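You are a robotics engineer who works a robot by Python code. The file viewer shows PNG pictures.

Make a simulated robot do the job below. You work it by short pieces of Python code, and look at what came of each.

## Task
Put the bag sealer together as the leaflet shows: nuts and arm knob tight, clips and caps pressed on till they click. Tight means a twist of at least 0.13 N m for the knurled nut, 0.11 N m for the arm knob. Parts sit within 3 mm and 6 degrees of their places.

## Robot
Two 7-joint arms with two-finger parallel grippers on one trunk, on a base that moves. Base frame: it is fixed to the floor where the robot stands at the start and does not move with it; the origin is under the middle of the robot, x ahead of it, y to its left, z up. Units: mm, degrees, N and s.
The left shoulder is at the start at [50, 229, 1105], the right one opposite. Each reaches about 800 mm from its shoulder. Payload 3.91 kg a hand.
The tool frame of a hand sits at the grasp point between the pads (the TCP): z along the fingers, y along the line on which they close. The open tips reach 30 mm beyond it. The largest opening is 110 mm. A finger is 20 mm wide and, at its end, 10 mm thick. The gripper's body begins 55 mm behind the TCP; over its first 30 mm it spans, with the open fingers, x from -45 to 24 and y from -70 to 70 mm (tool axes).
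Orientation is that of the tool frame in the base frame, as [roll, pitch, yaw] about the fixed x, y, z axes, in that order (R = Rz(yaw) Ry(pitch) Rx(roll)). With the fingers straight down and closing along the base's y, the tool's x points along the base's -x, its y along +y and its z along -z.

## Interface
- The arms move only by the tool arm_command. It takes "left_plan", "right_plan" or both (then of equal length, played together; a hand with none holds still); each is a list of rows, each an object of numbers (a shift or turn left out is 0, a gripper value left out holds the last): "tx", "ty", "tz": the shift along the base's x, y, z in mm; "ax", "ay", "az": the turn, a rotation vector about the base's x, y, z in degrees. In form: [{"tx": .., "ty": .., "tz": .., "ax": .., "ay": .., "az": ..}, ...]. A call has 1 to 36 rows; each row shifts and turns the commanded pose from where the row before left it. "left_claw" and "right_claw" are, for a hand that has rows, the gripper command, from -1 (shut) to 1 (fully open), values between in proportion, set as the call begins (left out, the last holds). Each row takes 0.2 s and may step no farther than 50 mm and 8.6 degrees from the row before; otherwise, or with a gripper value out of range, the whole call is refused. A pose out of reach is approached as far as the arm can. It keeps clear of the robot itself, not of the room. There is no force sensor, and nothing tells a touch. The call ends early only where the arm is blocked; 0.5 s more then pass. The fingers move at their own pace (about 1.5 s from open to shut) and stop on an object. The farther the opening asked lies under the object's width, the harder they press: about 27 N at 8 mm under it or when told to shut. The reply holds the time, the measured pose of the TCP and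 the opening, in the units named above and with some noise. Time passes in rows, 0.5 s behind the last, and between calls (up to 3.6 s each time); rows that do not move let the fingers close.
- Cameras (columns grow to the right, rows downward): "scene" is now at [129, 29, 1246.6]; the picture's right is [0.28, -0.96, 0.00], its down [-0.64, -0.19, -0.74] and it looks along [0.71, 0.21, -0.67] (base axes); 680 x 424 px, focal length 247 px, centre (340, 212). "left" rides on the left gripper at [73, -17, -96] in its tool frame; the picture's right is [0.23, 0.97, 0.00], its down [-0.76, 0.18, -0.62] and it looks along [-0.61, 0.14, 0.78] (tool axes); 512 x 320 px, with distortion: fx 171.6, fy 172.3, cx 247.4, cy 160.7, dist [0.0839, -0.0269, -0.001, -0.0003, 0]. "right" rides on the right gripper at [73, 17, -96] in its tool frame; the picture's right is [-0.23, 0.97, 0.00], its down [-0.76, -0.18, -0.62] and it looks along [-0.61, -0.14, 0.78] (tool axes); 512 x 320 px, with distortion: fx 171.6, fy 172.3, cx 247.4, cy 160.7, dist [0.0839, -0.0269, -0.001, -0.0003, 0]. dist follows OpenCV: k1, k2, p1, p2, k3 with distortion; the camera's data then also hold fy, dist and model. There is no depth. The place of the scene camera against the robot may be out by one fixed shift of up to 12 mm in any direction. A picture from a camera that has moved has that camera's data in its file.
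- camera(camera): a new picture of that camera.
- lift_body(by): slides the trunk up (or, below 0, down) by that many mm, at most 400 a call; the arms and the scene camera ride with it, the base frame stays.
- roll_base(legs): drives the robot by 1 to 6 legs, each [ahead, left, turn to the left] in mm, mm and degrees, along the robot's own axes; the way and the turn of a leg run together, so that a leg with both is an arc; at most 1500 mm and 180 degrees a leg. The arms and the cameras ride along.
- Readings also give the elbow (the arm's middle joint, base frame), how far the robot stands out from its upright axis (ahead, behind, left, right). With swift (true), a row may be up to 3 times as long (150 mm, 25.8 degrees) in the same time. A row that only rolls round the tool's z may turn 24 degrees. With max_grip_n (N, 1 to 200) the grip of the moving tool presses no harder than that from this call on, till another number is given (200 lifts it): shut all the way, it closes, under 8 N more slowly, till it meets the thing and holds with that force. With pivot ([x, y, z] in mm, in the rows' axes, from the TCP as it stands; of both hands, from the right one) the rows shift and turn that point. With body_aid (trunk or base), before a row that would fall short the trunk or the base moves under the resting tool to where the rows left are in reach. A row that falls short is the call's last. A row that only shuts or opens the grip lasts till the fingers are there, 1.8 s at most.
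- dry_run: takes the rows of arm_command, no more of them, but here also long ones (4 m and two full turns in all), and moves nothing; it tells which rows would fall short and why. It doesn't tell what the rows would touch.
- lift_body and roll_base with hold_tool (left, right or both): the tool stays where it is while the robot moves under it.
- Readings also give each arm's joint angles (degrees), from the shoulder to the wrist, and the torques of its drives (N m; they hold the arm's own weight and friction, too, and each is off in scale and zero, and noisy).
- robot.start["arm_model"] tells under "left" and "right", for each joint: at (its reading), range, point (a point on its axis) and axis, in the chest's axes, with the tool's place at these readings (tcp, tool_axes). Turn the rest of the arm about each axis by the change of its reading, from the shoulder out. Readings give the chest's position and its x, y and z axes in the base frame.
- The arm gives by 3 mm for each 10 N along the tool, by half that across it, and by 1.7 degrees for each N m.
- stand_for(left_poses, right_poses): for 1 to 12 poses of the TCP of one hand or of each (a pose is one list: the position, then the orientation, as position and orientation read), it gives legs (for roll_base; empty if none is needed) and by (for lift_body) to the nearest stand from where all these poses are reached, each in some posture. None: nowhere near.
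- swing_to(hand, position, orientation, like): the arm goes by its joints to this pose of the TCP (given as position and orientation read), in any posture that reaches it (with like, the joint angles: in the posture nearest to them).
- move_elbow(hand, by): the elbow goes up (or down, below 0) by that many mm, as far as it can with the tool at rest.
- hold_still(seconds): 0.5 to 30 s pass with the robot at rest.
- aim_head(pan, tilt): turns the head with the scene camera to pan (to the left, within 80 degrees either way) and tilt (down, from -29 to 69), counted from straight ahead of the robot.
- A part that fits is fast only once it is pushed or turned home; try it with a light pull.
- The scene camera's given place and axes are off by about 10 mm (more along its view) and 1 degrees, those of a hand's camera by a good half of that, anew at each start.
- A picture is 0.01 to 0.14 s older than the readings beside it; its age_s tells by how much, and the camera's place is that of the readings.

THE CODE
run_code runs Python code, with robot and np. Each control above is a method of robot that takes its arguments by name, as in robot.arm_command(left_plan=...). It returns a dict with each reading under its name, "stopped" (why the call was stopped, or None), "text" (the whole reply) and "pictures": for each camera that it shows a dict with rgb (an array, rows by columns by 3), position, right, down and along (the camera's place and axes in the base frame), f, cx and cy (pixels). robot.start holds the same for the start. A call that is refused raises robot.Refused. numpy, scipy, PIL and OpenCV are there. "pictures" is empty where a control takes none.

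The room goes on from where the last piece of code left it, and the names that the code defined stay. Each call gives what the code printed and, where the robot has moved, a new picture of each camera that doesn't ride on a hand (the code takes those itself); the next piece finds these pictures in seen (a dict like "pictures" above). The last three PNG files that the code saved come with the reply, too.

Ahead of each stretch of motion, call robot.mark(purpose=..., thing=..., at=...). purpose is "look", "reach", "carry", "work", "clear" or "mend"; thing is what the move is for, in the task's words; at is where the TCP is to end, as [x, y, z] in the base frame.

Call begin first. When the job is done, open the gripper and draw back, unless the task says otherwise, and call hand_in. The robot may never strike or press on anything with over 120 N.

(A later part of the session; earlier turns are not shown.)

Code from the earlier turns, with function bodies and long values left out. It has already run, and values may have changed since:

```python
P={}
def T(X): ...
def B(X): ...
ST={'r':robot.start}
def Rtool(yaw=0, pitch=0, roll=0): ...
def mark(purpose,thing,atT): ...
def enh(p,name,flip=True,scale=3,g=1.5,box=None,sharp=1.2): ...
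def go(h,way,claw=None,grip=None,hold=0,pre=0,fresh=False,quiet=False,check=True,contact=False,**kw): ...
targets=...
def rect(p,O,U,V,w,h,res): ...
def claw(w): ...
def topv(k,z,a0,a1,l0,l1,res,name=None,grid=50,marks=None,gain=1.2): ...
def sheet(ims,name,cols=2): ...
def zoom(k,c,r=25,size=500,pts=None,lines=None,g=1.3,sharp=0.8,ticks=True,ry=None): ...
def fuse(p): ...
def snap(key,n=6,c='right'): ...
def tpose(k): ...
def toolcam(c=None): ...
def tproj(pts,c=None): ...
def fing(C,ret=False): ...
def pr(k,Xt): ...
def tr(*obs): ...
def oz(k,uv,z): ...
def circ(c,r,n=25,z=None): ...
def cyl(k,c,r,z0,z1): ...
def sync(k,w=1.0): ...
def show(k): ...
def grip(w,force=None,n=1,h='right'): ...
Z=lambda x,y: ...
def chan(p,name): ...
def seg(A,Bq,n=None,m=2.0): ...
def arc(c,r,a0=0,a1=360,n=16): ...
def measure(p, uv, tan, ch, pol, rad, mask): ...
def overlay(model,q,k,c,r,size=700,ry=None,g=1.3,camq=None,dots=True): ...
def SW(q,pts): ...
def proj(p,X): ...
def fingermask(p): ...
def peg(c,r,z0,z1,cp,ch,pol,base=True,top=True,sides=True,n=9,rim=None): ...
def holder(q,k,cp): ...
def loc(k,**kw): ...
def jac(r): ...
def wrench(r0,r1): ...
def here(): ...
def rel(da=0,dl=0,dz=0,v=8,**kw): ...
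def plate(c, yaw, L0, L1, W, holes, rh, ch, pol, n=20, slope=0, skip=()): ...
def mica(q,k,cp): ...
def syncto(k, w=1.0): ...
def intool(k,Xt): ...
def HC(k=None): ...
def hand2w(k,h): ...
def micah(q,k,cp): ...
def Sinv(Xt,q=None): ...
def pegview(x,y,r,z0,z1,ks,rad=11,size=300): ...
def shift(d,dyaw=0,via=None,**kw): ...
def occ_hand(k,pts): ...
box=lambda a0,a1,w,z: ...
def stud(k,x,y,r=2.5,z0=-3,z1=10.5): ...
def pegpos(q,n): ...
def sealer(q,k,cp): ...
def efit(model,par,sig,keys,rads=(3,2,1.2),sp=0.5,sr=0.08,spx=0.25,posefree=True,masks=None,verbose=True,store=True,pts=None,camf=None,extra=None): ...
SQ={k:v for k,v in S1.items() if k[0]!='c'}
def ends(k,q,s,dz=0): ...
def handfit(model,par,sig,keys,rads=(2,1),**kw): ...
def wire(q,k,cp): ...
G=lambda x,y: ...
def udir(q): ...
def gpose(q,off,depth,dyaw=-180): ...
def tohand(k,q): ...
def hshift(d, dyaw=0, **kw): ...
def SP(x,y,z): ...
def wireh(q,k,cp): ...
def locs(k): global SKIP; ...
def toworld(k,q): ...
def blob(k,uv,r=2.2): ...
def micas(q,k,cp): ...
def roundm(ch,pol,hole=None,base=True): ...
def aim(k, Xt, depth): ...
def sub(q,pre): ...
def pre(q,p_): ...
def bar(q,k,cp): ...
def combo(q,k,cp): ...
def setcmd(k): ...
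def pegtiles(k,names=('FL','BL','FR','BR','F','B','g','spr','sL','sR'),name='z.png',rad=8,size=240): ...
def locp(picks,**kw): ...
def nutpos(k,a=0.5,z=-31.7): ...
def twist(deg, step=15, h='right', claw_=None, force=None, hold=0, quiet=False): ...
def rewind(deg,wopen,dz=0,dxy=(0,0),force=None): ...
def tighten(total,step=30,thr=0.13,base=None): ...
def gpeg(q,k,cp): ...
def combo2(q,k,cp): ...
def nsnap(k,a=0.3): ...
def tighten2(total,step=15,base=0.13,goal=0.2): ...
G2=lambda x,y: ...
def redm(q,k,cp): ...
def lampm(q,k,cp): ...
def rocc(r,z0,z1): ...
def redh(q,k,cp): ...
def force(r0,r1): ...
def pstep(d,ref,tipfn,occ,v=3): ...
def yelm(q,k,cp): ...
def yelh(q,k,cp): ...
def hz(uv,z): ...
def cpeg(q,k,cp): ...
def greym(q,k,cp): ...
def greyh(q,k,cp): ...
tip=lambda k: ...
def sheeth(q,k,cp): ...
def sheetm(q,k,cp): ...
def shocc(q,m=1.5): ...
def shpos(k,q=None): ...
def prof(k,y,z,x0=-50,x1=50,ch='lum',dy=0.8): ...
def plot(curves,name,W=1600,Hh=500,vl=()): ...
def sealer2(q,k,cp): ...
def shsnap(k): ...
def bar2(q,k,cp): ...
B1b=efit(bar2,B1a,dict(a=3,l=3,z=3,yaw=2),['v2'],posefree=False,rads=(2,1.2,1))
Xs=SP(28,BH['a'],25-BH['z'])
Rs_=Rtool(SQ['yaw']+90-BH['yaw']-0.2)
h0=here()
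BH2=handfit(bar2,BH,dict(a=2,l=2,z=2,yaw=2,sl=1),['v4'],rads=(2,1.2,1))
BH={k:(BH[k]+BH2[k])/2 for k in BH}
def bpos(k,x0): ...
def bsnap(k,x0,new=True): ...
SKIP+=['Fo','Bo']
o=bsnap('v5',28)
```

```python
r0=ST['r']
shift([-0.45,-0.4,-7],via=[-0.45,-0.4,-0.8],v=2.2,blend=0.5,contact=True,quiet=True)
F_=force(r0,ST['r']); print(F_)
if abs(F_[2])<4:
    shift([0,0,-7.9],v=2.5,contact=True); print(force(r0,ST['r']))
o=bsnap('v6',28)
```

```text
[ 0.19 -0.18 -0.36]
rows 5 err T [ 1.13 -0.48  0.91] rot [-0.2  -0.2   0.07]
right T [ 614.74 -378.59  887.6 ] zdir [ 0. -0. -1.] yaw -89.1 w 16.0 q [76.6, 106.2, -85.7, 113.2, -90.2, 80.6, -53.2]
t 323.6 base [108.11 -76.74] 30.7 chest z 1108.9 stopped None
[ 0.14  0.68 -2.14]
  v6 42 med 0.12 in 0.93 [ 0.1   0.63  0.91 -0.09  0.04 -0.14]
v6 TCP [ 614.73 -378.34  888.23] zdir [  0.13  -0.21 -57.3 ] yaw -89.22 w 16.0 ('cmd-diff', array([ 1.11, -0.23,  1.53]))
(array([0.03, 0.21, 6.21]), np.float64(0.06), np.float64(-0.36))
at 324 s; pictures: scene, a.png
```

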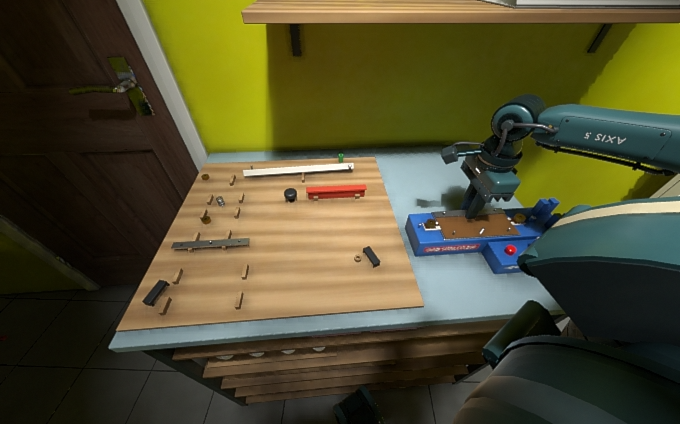

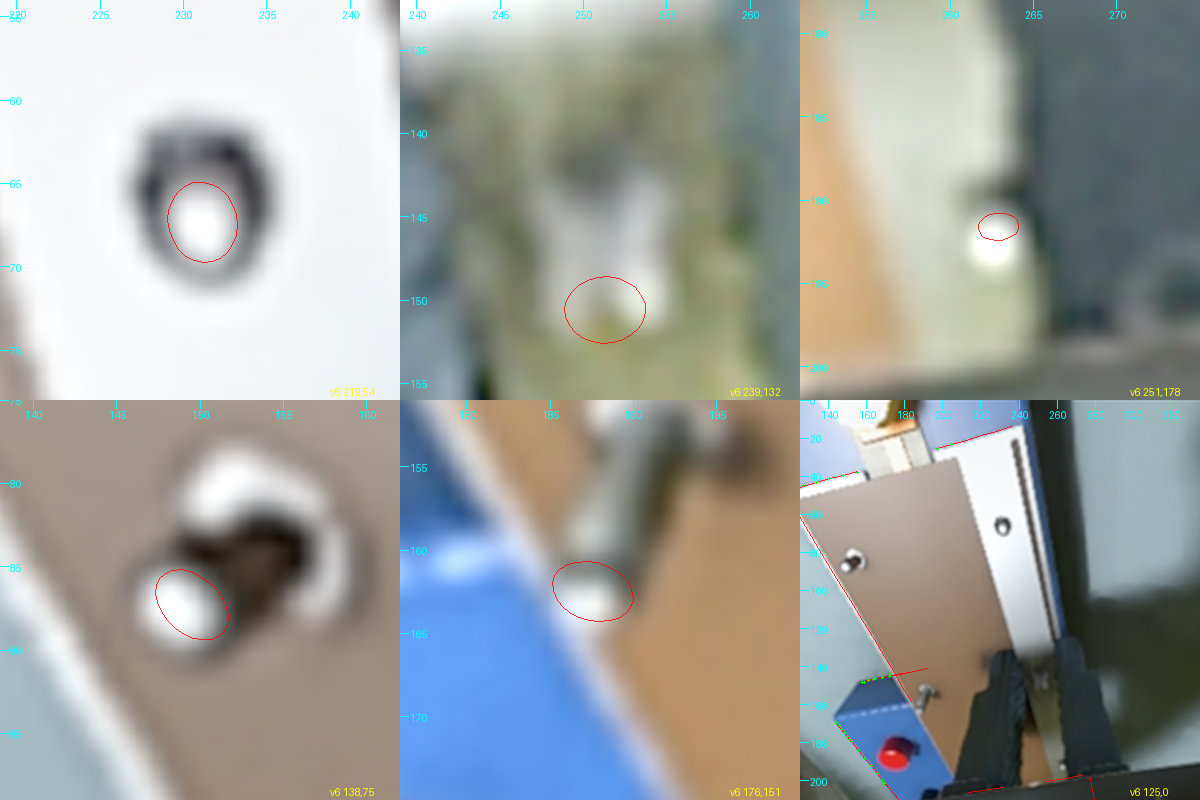

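```python
mark('clear','clamp bar',here())
grip(27,n=1)
B2=dict(B1b,a=594,l=189,z=824,yaw=90,sl=0)
for k in('u1','f2','f1'): P[k]['bch']=('lum',0); P[k]['hpol']=0
B2=efit(bar2,B2,dict(a=3,l=3,z=3,yaw=2),['f1','f2','u1'],rads=(4,2,1.2),store=False)
Xg=np.array([B2['a'],B2['l'],B2['z']+26.3])+4*udir(B2); Rg=Rtool(B2['yaw']-180); print(Xg)
sheet([overlay(bar2,B2,k,pr(k,[[594,189,824]])[0],90,size=600) for k in('f1','f2','u1')],'a.png',3)
```

```text
w 26.7 t 324.2 tq [2.74, 2.27, 8.13, -1.15, 0.07, 0.11, 0.13] None
a=594.18(0.32) l=189.30(0.33) z=824.20(0.38) yaw=90.41(0.07)
  f1 51 med 0.11 in 0.88 [ 0.12 -0.24  0.45 -0.02 -0.01 -0.01]
  f2 53 med 0.17 in 0.94 [-0.66  0.29 -0.13  0.05  0.03  0.03]
  u1 38 med 0.25 in 0.74 [ 0.55 -0.05 -0.33  0.01 -0.   -0.04]
[594.15 193.3  850.5 ]
at 324 s; pictures: scene, a.png
```

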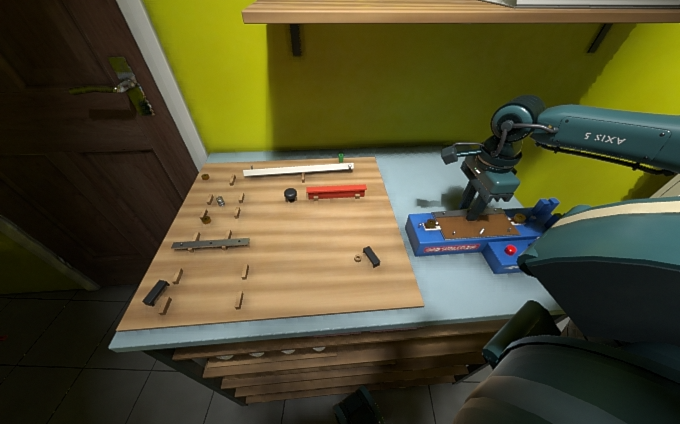

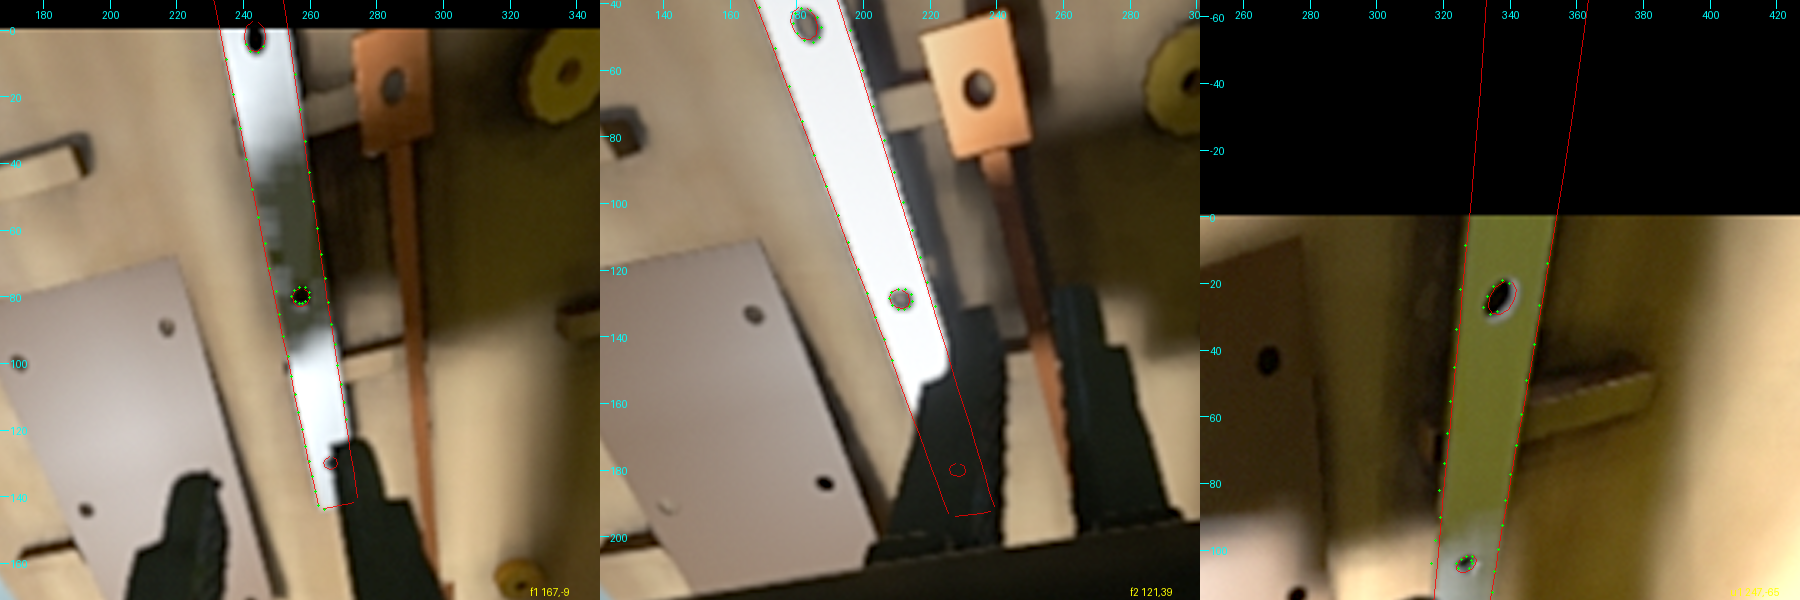

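```python
mark('reach','second clamp bar',Xg)
h0=here()
go('right',[(B(h0+[0,0,42]),None,22),(B([596,130,925]),Rg,45),(B(Xg+[0,0,26]),Rg,25)],hold=1,blend=30,claw=claw(30))
snap('w1'); show('w1')
B2a=efit(bar2,B2,dict(a=3,l=3,z=3,yaw=2),['w1'],posefree=False,rads=(3,1.5,1))
sheet([overlay(bar2,B2a,'w1',(270,105),130,size=1400,ry=105,g=1.6)],'a.png',1)
```

```text
rows 20 err T [ 0.16 -0.93  1.2 ] rot [ 0.1  -0.1  -0.01]
right T [594.31 192.38 877.7 ] zdir [ 0.  0. -1.] yaw -89.6 w 29.7 q [82.4, 6.0, -85.0, 59.4, -98.6, 89.7, -6.8]
t 328.5 base [108.11 -76.74] 30.7 chest z 1110.7 stopped None
w1 TCP [593.89 192.05 877.13] zdir [  0.06   0.05 -57.3 ] yaw -89.58 w 29.7 ('cmd-diff', array([-0.26, -1.25,  0.62]))
a=594.23(0.04) l=188.54(0.05) z=825.00(0.16) yaw=90.51(0.04)
  w1 77 med 0.14 in 0.96
at 329 s; pictures: scene, a.png
```

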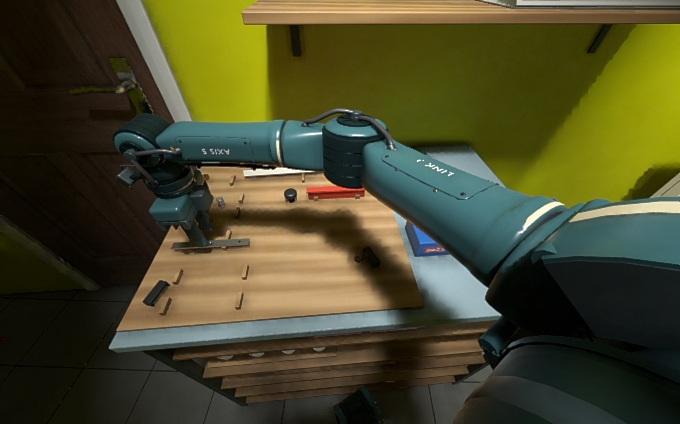

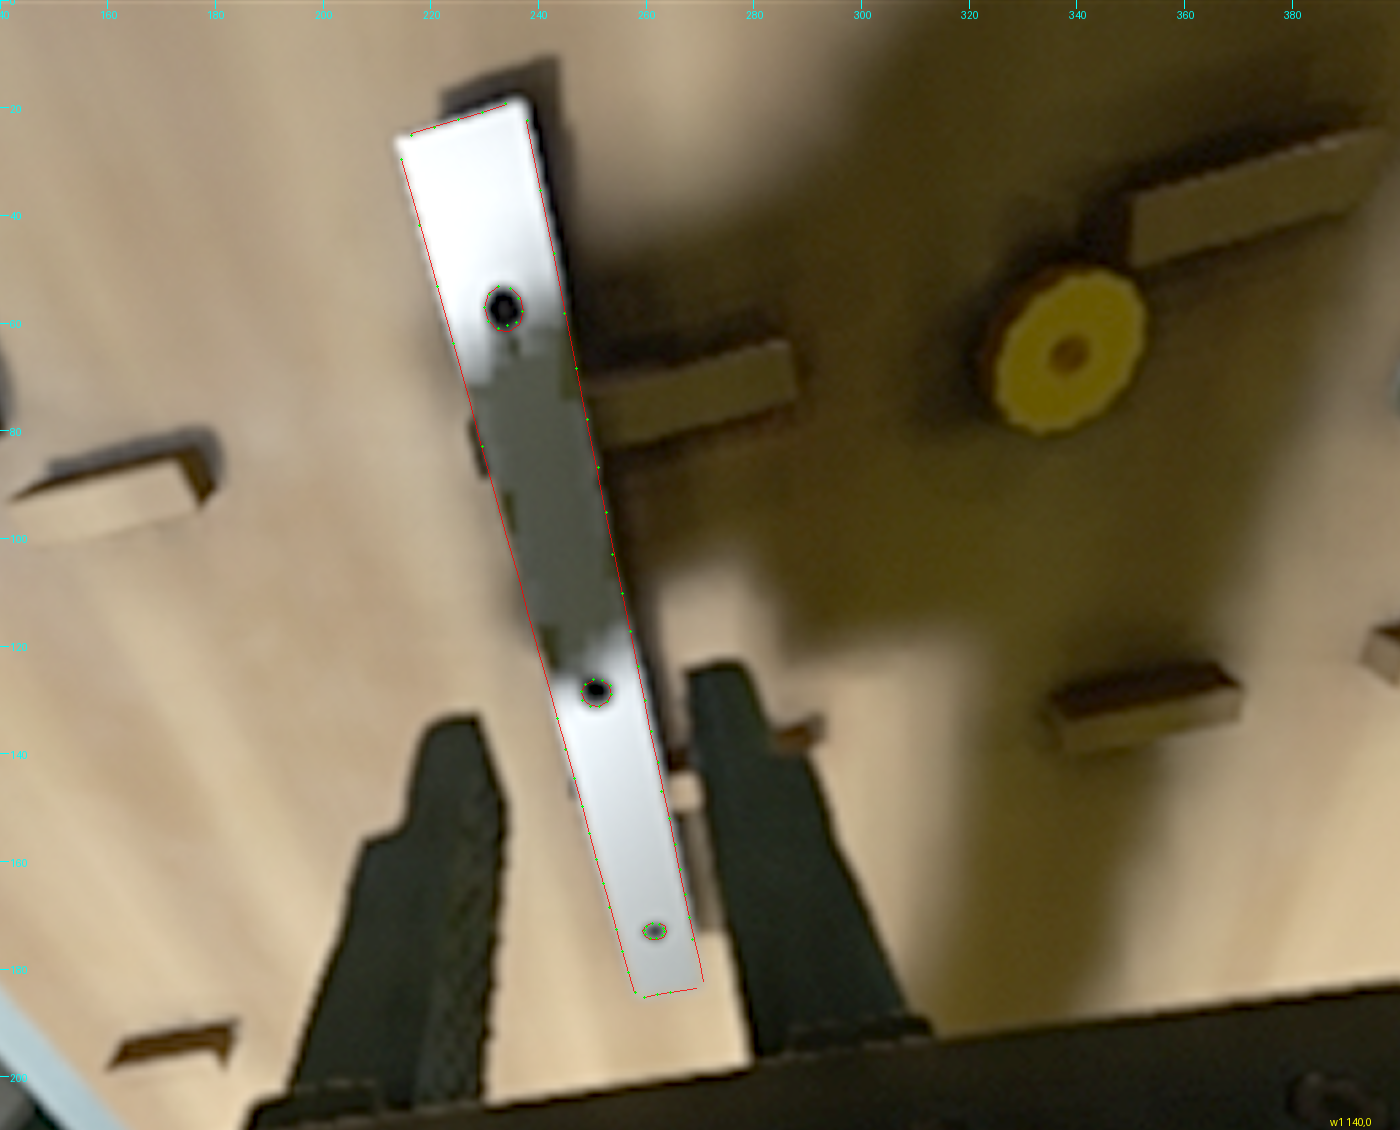

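```python
shift([0.3,0,-26.2],v=12,hold=0)
snap('w2'); P['w2']['bch']=('lum',0)
BH=handfit(bar2,tohand('w2',B2a),dict(a=2,l=2,z=2,yaw=2,sl=1),['w2'],rads=(2.5,1.2,1))
if -27.5<BH['z']<-24 and abs(BH['l'])<2:
    grip(0,20)
    snap('w3'); P['w3']['bch']=('lum',0)
    BH=handfit(bar2,dict(BH,l=0),dict(a=2,l=2,z=2,yaw=2,sl=1),['w3'],rads=(2,1.2,1))
    Xs=SP(-28,BH['a'],25-BH['z']); Rs_=Rtool(SQ['yaw']+90-BH['yaw']); print(Xs)
    mark('carry','second clamp bar',SP(-28,BH['a'],32))
    h0=here()
    go('right',[(B(h0+[0,0,40]),None,20),(B([570,0,930]),Rs_,42),(B(Xs+[0,25,18]),Rs_,42),(B(Xs+[-0.8,0.6,-0.5]),Rs_,14)],hold=1,blend=25)
    snap('w4'); P['w4']['bch']=('lum',0)
    BH2=handfit(bar2,BH,dict(a=2,l=2,z=2,yaw=2,sl=1),['w4'],rads=(2,1.2,1))
    o=bsnap('w4',-28,False)
```

```text
rows 4 err T [ 0.28 -0.45  0.4 ] rot [ 0.   -0.1  -0.01]
right T [594.73 192.85 850.7 ] zdir [ 0.  0. -1.] yaw -89.6 w 29.7 q [80.2, 5.5, -86.2, 57.9, -99.8, 87.1, -7.5]
t 329.7 base [108.11 -76.74] 30.7 chest z 1110.7 stopped None
a=4.05(0.05) l=0.22(0.04) z=-25.27(0.17) yaw=-179.86(0.05) sl=-0.00(0.19)
  w2 71 med 0.09 in 0.97 
w 15.7 t 330.7 tq [18.18, -1.0, 7.58, -0.18, 0.02, 0.04, 0.11] None
a=4.01(0.05) l=0.08(0.06) z=-25.21(0.19) yaw=-179.94(0.06) sl=0.13(0.25)
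  w3 52 med 0.10 in 0.87 
[ 558.67 -379.53  905.5 ]
rows 21 err T [ 0.26  0.57 -0.1 ] rot [ 0.1  -0.1  -0.15]
right T [ 558.13 -378.36  904.9 ] zdir [ 0.  0. -1.] yaw -89.6 w 15.7 q [79.7, 115.6, -86.6, 125.0, -89.7, 82.6, -50.4]
t 335.2 base [108.11 -76.74] 30.7 chest z 1111.7 stopped None
a=4.09(0.11) l=0.25(0.08) z=-25.58(0.32) yaw=-179.72(0.08) sl=-0.09(0.33)
  w4 42 med 0.12 in 0.83 
  w4 25 med 0.05 in 0.96 [ 1.1   0.08  0.71 -0.02 -0.01 -0.02]
w4 TCP [ 558.75 -378.55  905.61] zdir [  0.1    0.07 -57.3 ] yaw -89.61 w 15.7 ('cmd-diff', array([0.87, 0.37, 0.61]))
(array([ 0.19,  1.  , 25.11]), np.float64(-0.16), np.float64(0.2))
at 335 s; pictures: scene, a.png
```

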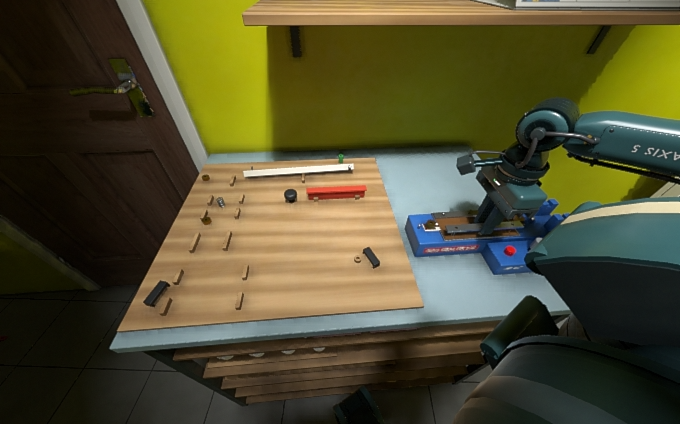

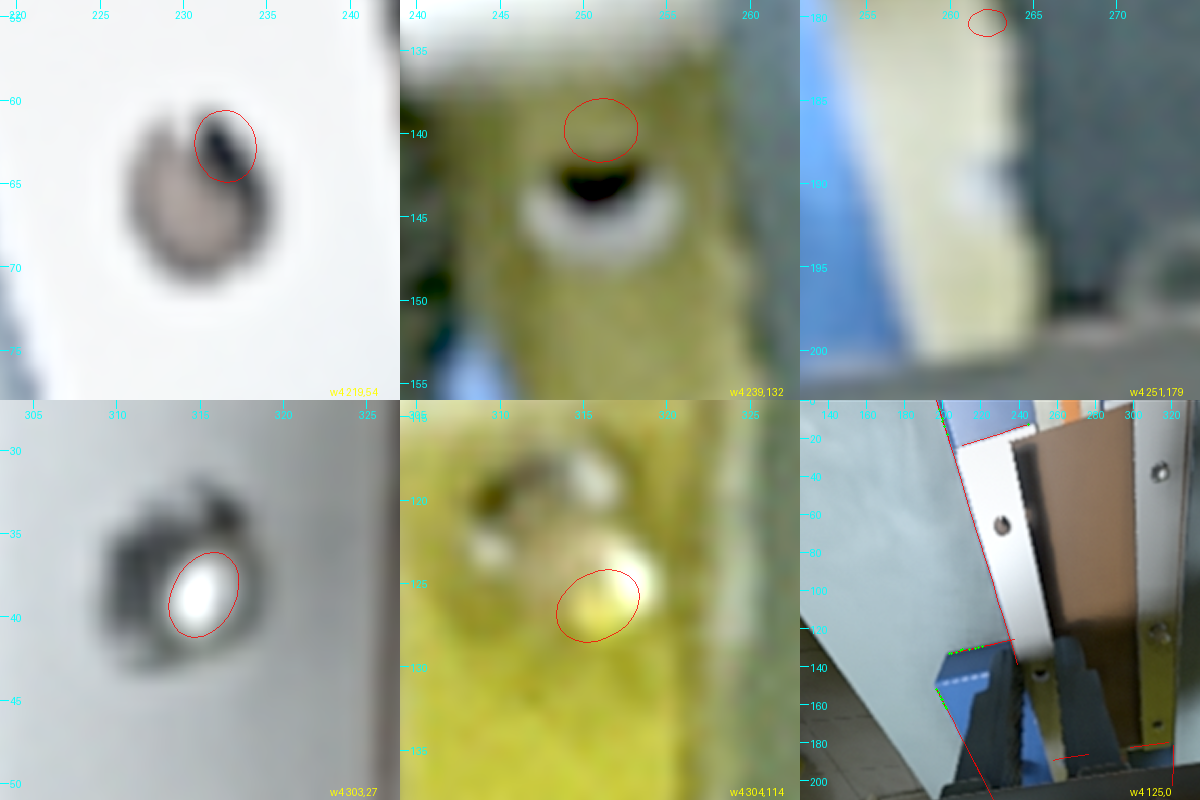

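```python
shift([-0.15,-0.75,-5.0],dyaw=0.08,v=3,hold=1)
o=bsnap('w5',-28)
```

```text
rows 5 err T [0.35 0.15 0.6 ] rot [-0.    0.1   0.27]
right T [ 558.07 -379.53  900.6 ] zdir [-0. -0. -1.] yaw -89.1 w 15.7 q [79.3, 115.6, -87.3, 124.8, -90.2, 81.6, -51.1]
t 336.3 base [108.11 -76.74] 30.7 chest z 1111.7 stopped None
  w5 28 med 0.06 in 1.00 [ 0.58 -0.03  0.55 -0.01 -0.01 -0.01]
w5 TCP [ 558.85 -379.84  900.59] zdir [ -0.05   0.03 -57.3 ] yaw -89.05 w 15.7 ('cmd-diff', array([ 1.13, -0.16,  0.59]))
(array([ 0.25, -0.3 , 20.09]), np.float64(0.4), np.float64(0.16))
at 336 s; pictures: scene, a.png
```

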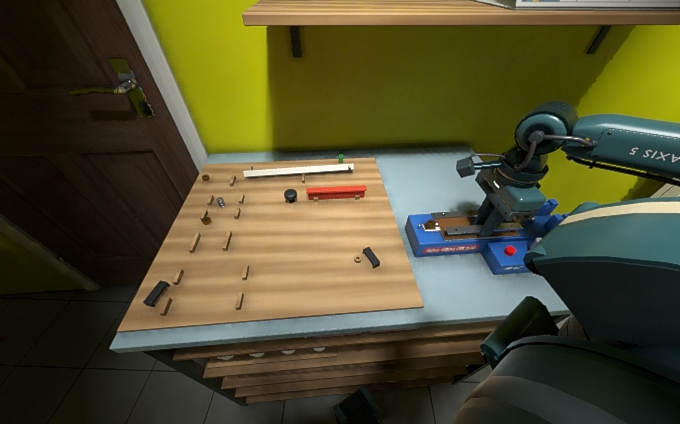

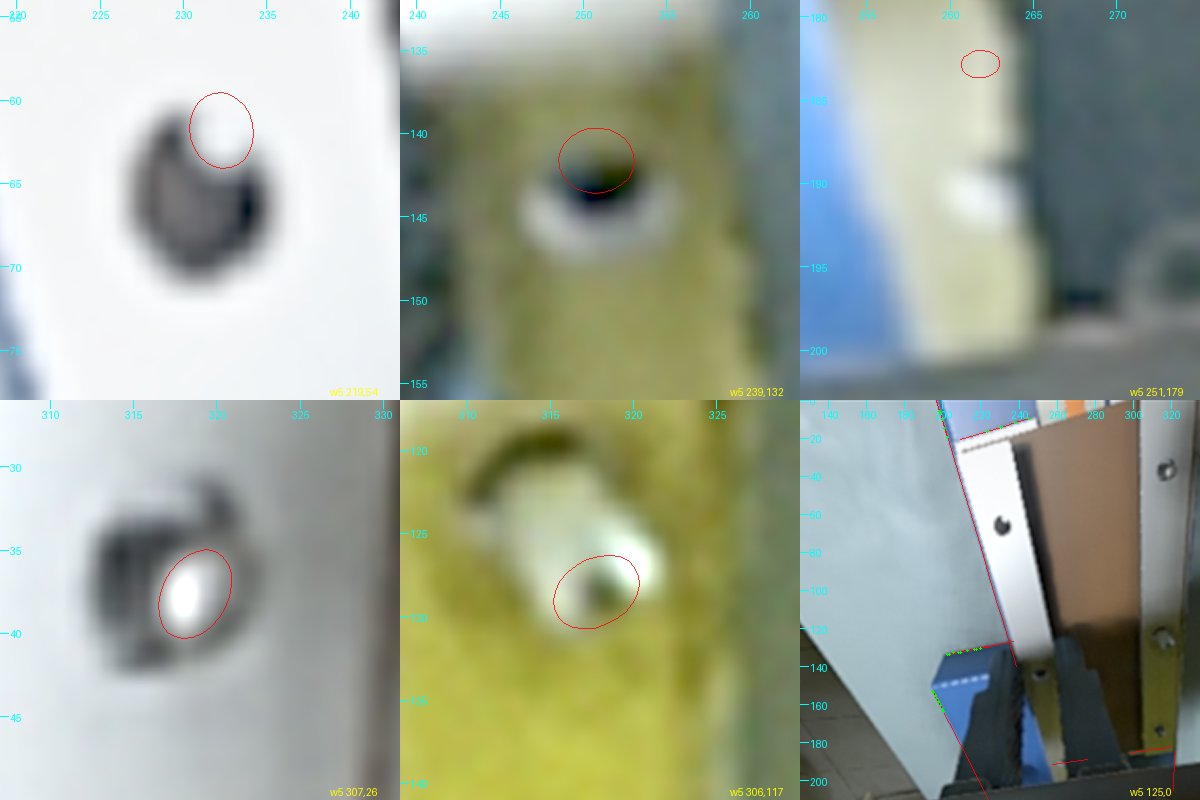

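```python
r0=ST['r']
shift([-0.15,0.2,-7],dyaw=-0.2,via=[-0.15,0.2,-0.8],v=2.2,blend=0.5,contact=True,quiet=True)
F_=force(r0,ST['r']); print(F_)
if abs(F_[2])<4:
    shift([0,0,-5.6],v=2.5,contact=True); print(force(r0,ST['r']))
o=bsnap('w6',-28)
```

```text
[0.22 0.24 0.3 ]
rows 4 err T [ 0.81 -0.08  0.6 ] rot [ 0.1   0.   -0.03]
right T [ 558.39 -379.55  888.  ] zdir [-0.  0. -1.] yaw -89.6 w 15.7 q [78.3, 115.2, -89.4, 124.6, -91.6, 78.9, -50.3]
t 338.5 base [108.11 -76.74] 30.7 chest z 1111.7 stopped None
[0.37 0.08 0.02]
  w6 35 med 0.11 in 0.86 [ 0.9   0.13  0.46 -0.   -0.   -0.04]
w6 TCP [ 558.46 -379.72  887.67] zdir [  0.01   0.02 -57.3 ] yaw -89.59 w 15.7 ('cmd-diff', array([ 0.88, -0.24,  0.27]))
(array([-0.15, -0.18,  7.17]), np.float64(-0.14), np.float64(0.15))
at 339 s; pictures: scene, a.png
```

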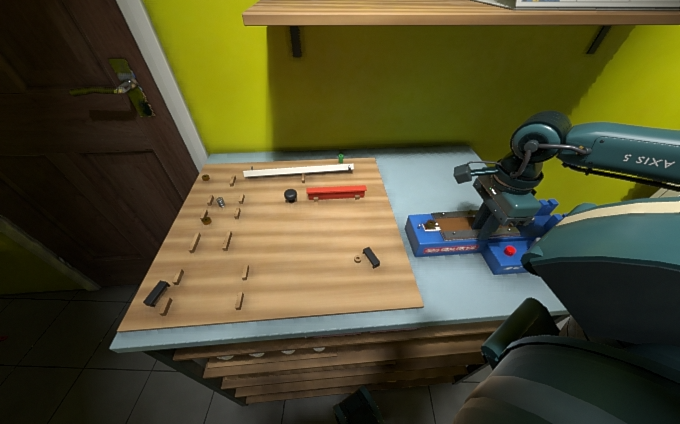

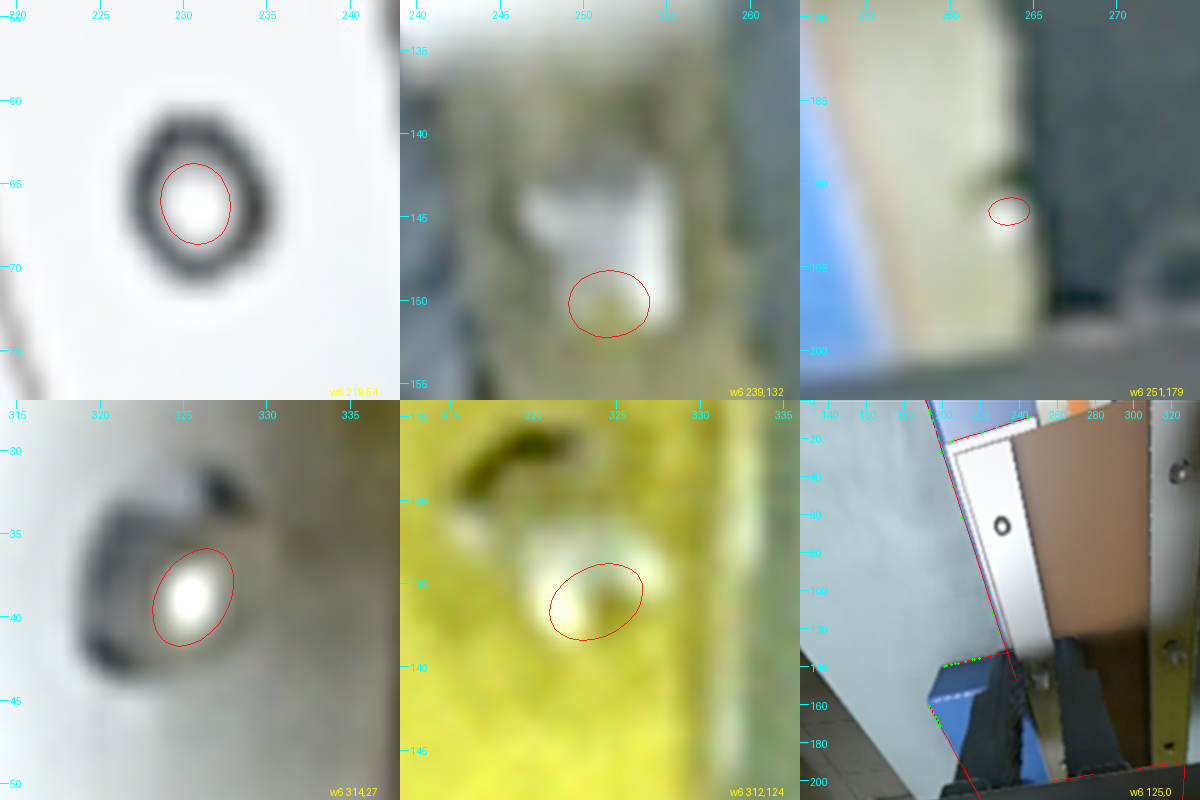

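```python
mark('clear','second clamp bar',here())
grip(28,n=1)
snap('w7'); P['w7']['bch']=('lum',0)
efit(sealer2,SQ,{},['w7'],rads=(2.5,1.2,1),sp=1.0)
BF=efit(bar2,dict(BH,a=SP(-28,0,5)[0],l=SP(-28,0,5)[1],z=SP(0,0,5)[2],yaw=90.6,sl=0),dict(a=2,l=2,z=2,yaw=2,sl=1),['w7'],posefree=False,rads=(2,1.2,1)); print(Sinv([BF['a'],BF['l'],BF['z']]))
snap('s12',8,'scene')
enh(P['w1'],'a.png',False,3.5,g=1.8); enh(P['w2'],'b.png',False,3.5,g=1.8)
```

```text
w 28.0 t 339.1 tq [0.71, 1.81, 7.95, -1.06, 0.05, -0.02, 0.11] None
  w7 29 med 0.22 in 0.72 [ 0.94  0.14  0.04  0.01  0.01 -0.02]
a=558.56(0.05) l=-383.89(0.05) z=860.83(0.24) yaw=90.58(0.05) sl=-0.51(0.23)
  w7 65 med 0.14 in 0.92 
[-28.16  -0.36   5.54]
at 339 s; pictures: scene, a.png, b.png
```

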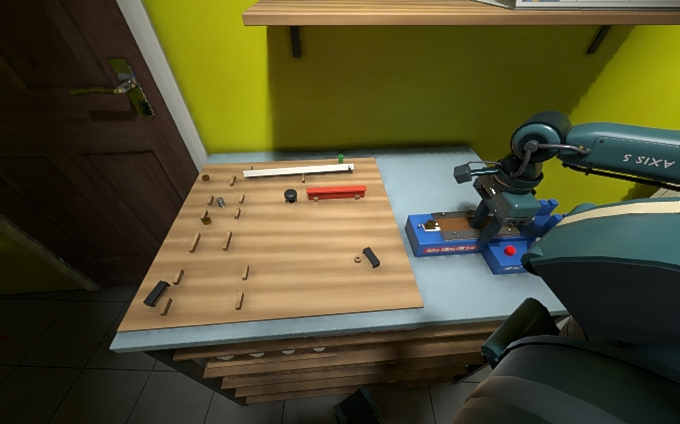

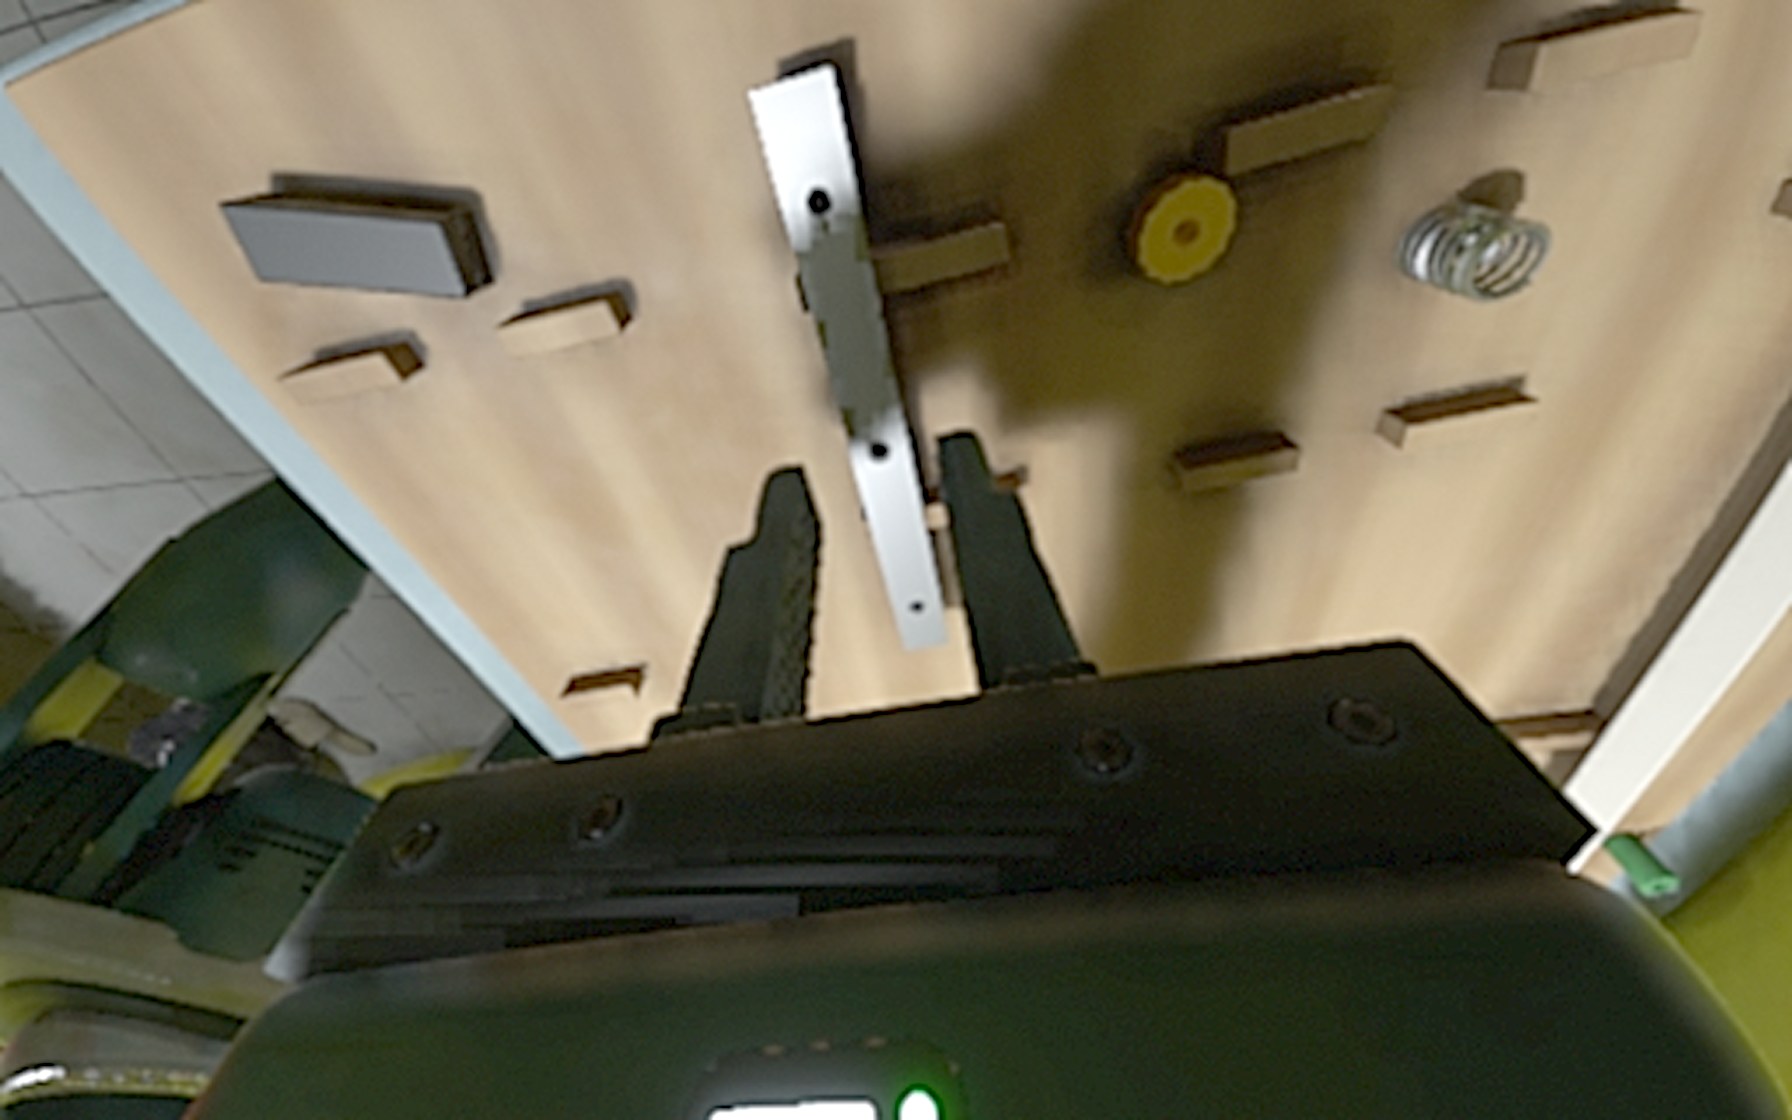

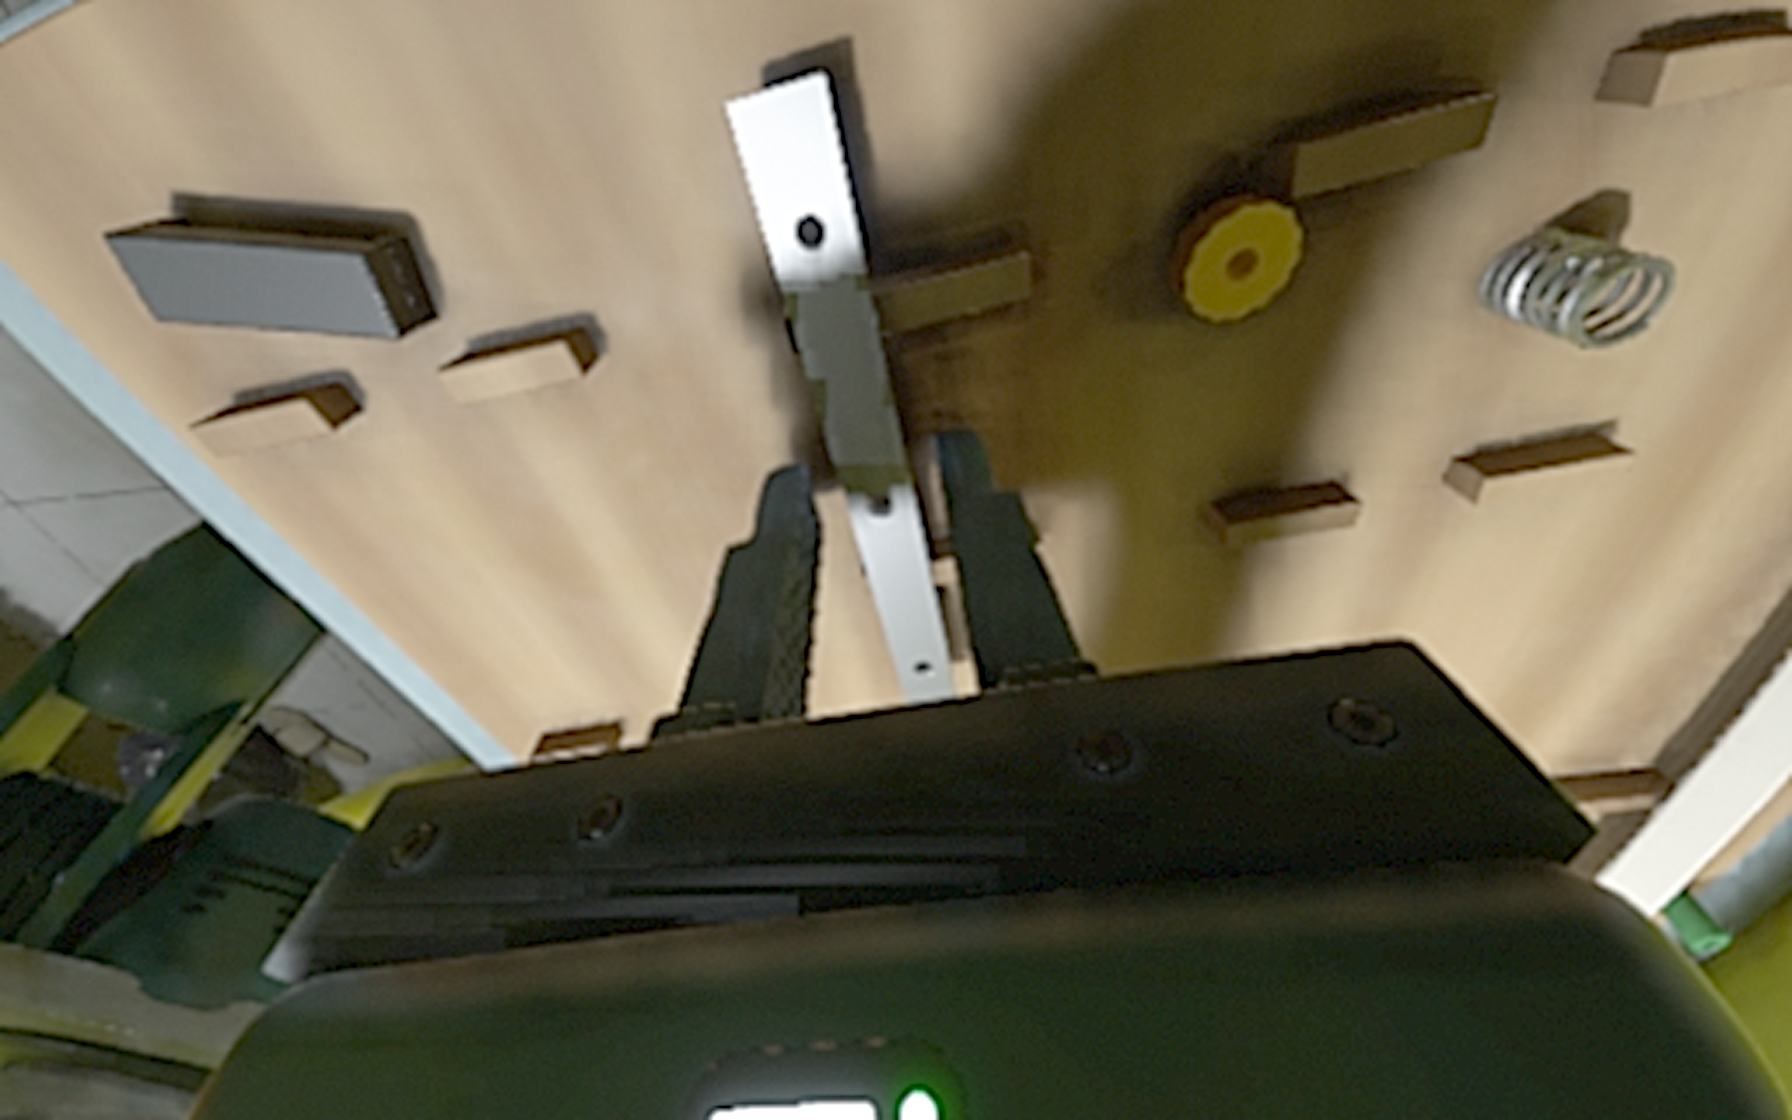

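```python
c35=lambda x,y:(x/3.5-.5,y/3.5-.5)
print('nut3',oz('w1',c35(1186,231),817.8),oz('w2',c35(1241,263),817.8))
print('spr base',oz('w1',c35(1441,247),809),oz('w2',c35(1526,282),809)); tr(('w1',c35(1502,252)),('w2',c35(1618,298)))
enh(P['s12'],'a.png',False,9,box=(185,140,385,240))
print([(j['range']) for j in robot.start['arm_model']['right']['joints']] if 'joints' in robot.start['arm_model']['right'] else robot.start['arm_model']['right'])
print(targets)
```

```text
nut3 [672.8  223.17 817.8 ] [672.64 223.29 817.8 ]
spr base [735.26 202.41 809.  ] [733.8  202.36 809.  ]
[729.23 207.49 832.77] [0.4, 0.4]
{'at': [109.08, 18.31, -70.58, 87.32, -71.26, 115.16, -103.62], 'range': [[-66.0, 170.0], [-23.0, 147.0], [-147.0, 147.0], [2.0, 144.0], [-164.0, 164.0], [-115.0, 115.0], [-172.0, 172.0]], 'point': [[50.0, -164.6, 0.0], [50.0, -229.0, 0.0], [133.4, -258.2, 28.9], [331.6, -308.5, 104.4], [369.8, -231.2, 151.1], [413.3, -51.7, 237.8], [413.3, -51.7, 182.8]], 'axis': [[0.0, -1.0, 0.0], [0.3269, 0.0, -0.9451], [0.8972, -0.3142, 0.3103], [-0.407, -0.3157, 0.8571], [0.2131, 0.8796, 0.4252], [-0.9719, 0.2355, 0.0], [0.0, 0.0, -1.0]], 'slides': [False, False, False, False, False, False, False], 'tcp': [413.3, -51.7, 47.8], 'tool_axes': [[-1.0, -0.0001, 0.0], [-0.0001, 1.0, 0.0], [0.0, 0.0, -1.0]]}
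{'sealL': (600, -275, 880), 'sealR': (600, -555, 920), 'ctl': (520, -540, 870), 'fuse': (545, -130, 830), 'mica': (640, -200, 820), 'green': (925, -125, 830), 'arm': (875, 0, 835), 'spring': (745, 210, 830), 'nut3': (685, 230, 822), 'nutfar': (865, 285, 822), 'clipL': (500, 265, 825), 'bar': (605, 195, 830)}
at 339 s; pictures: a.png
```

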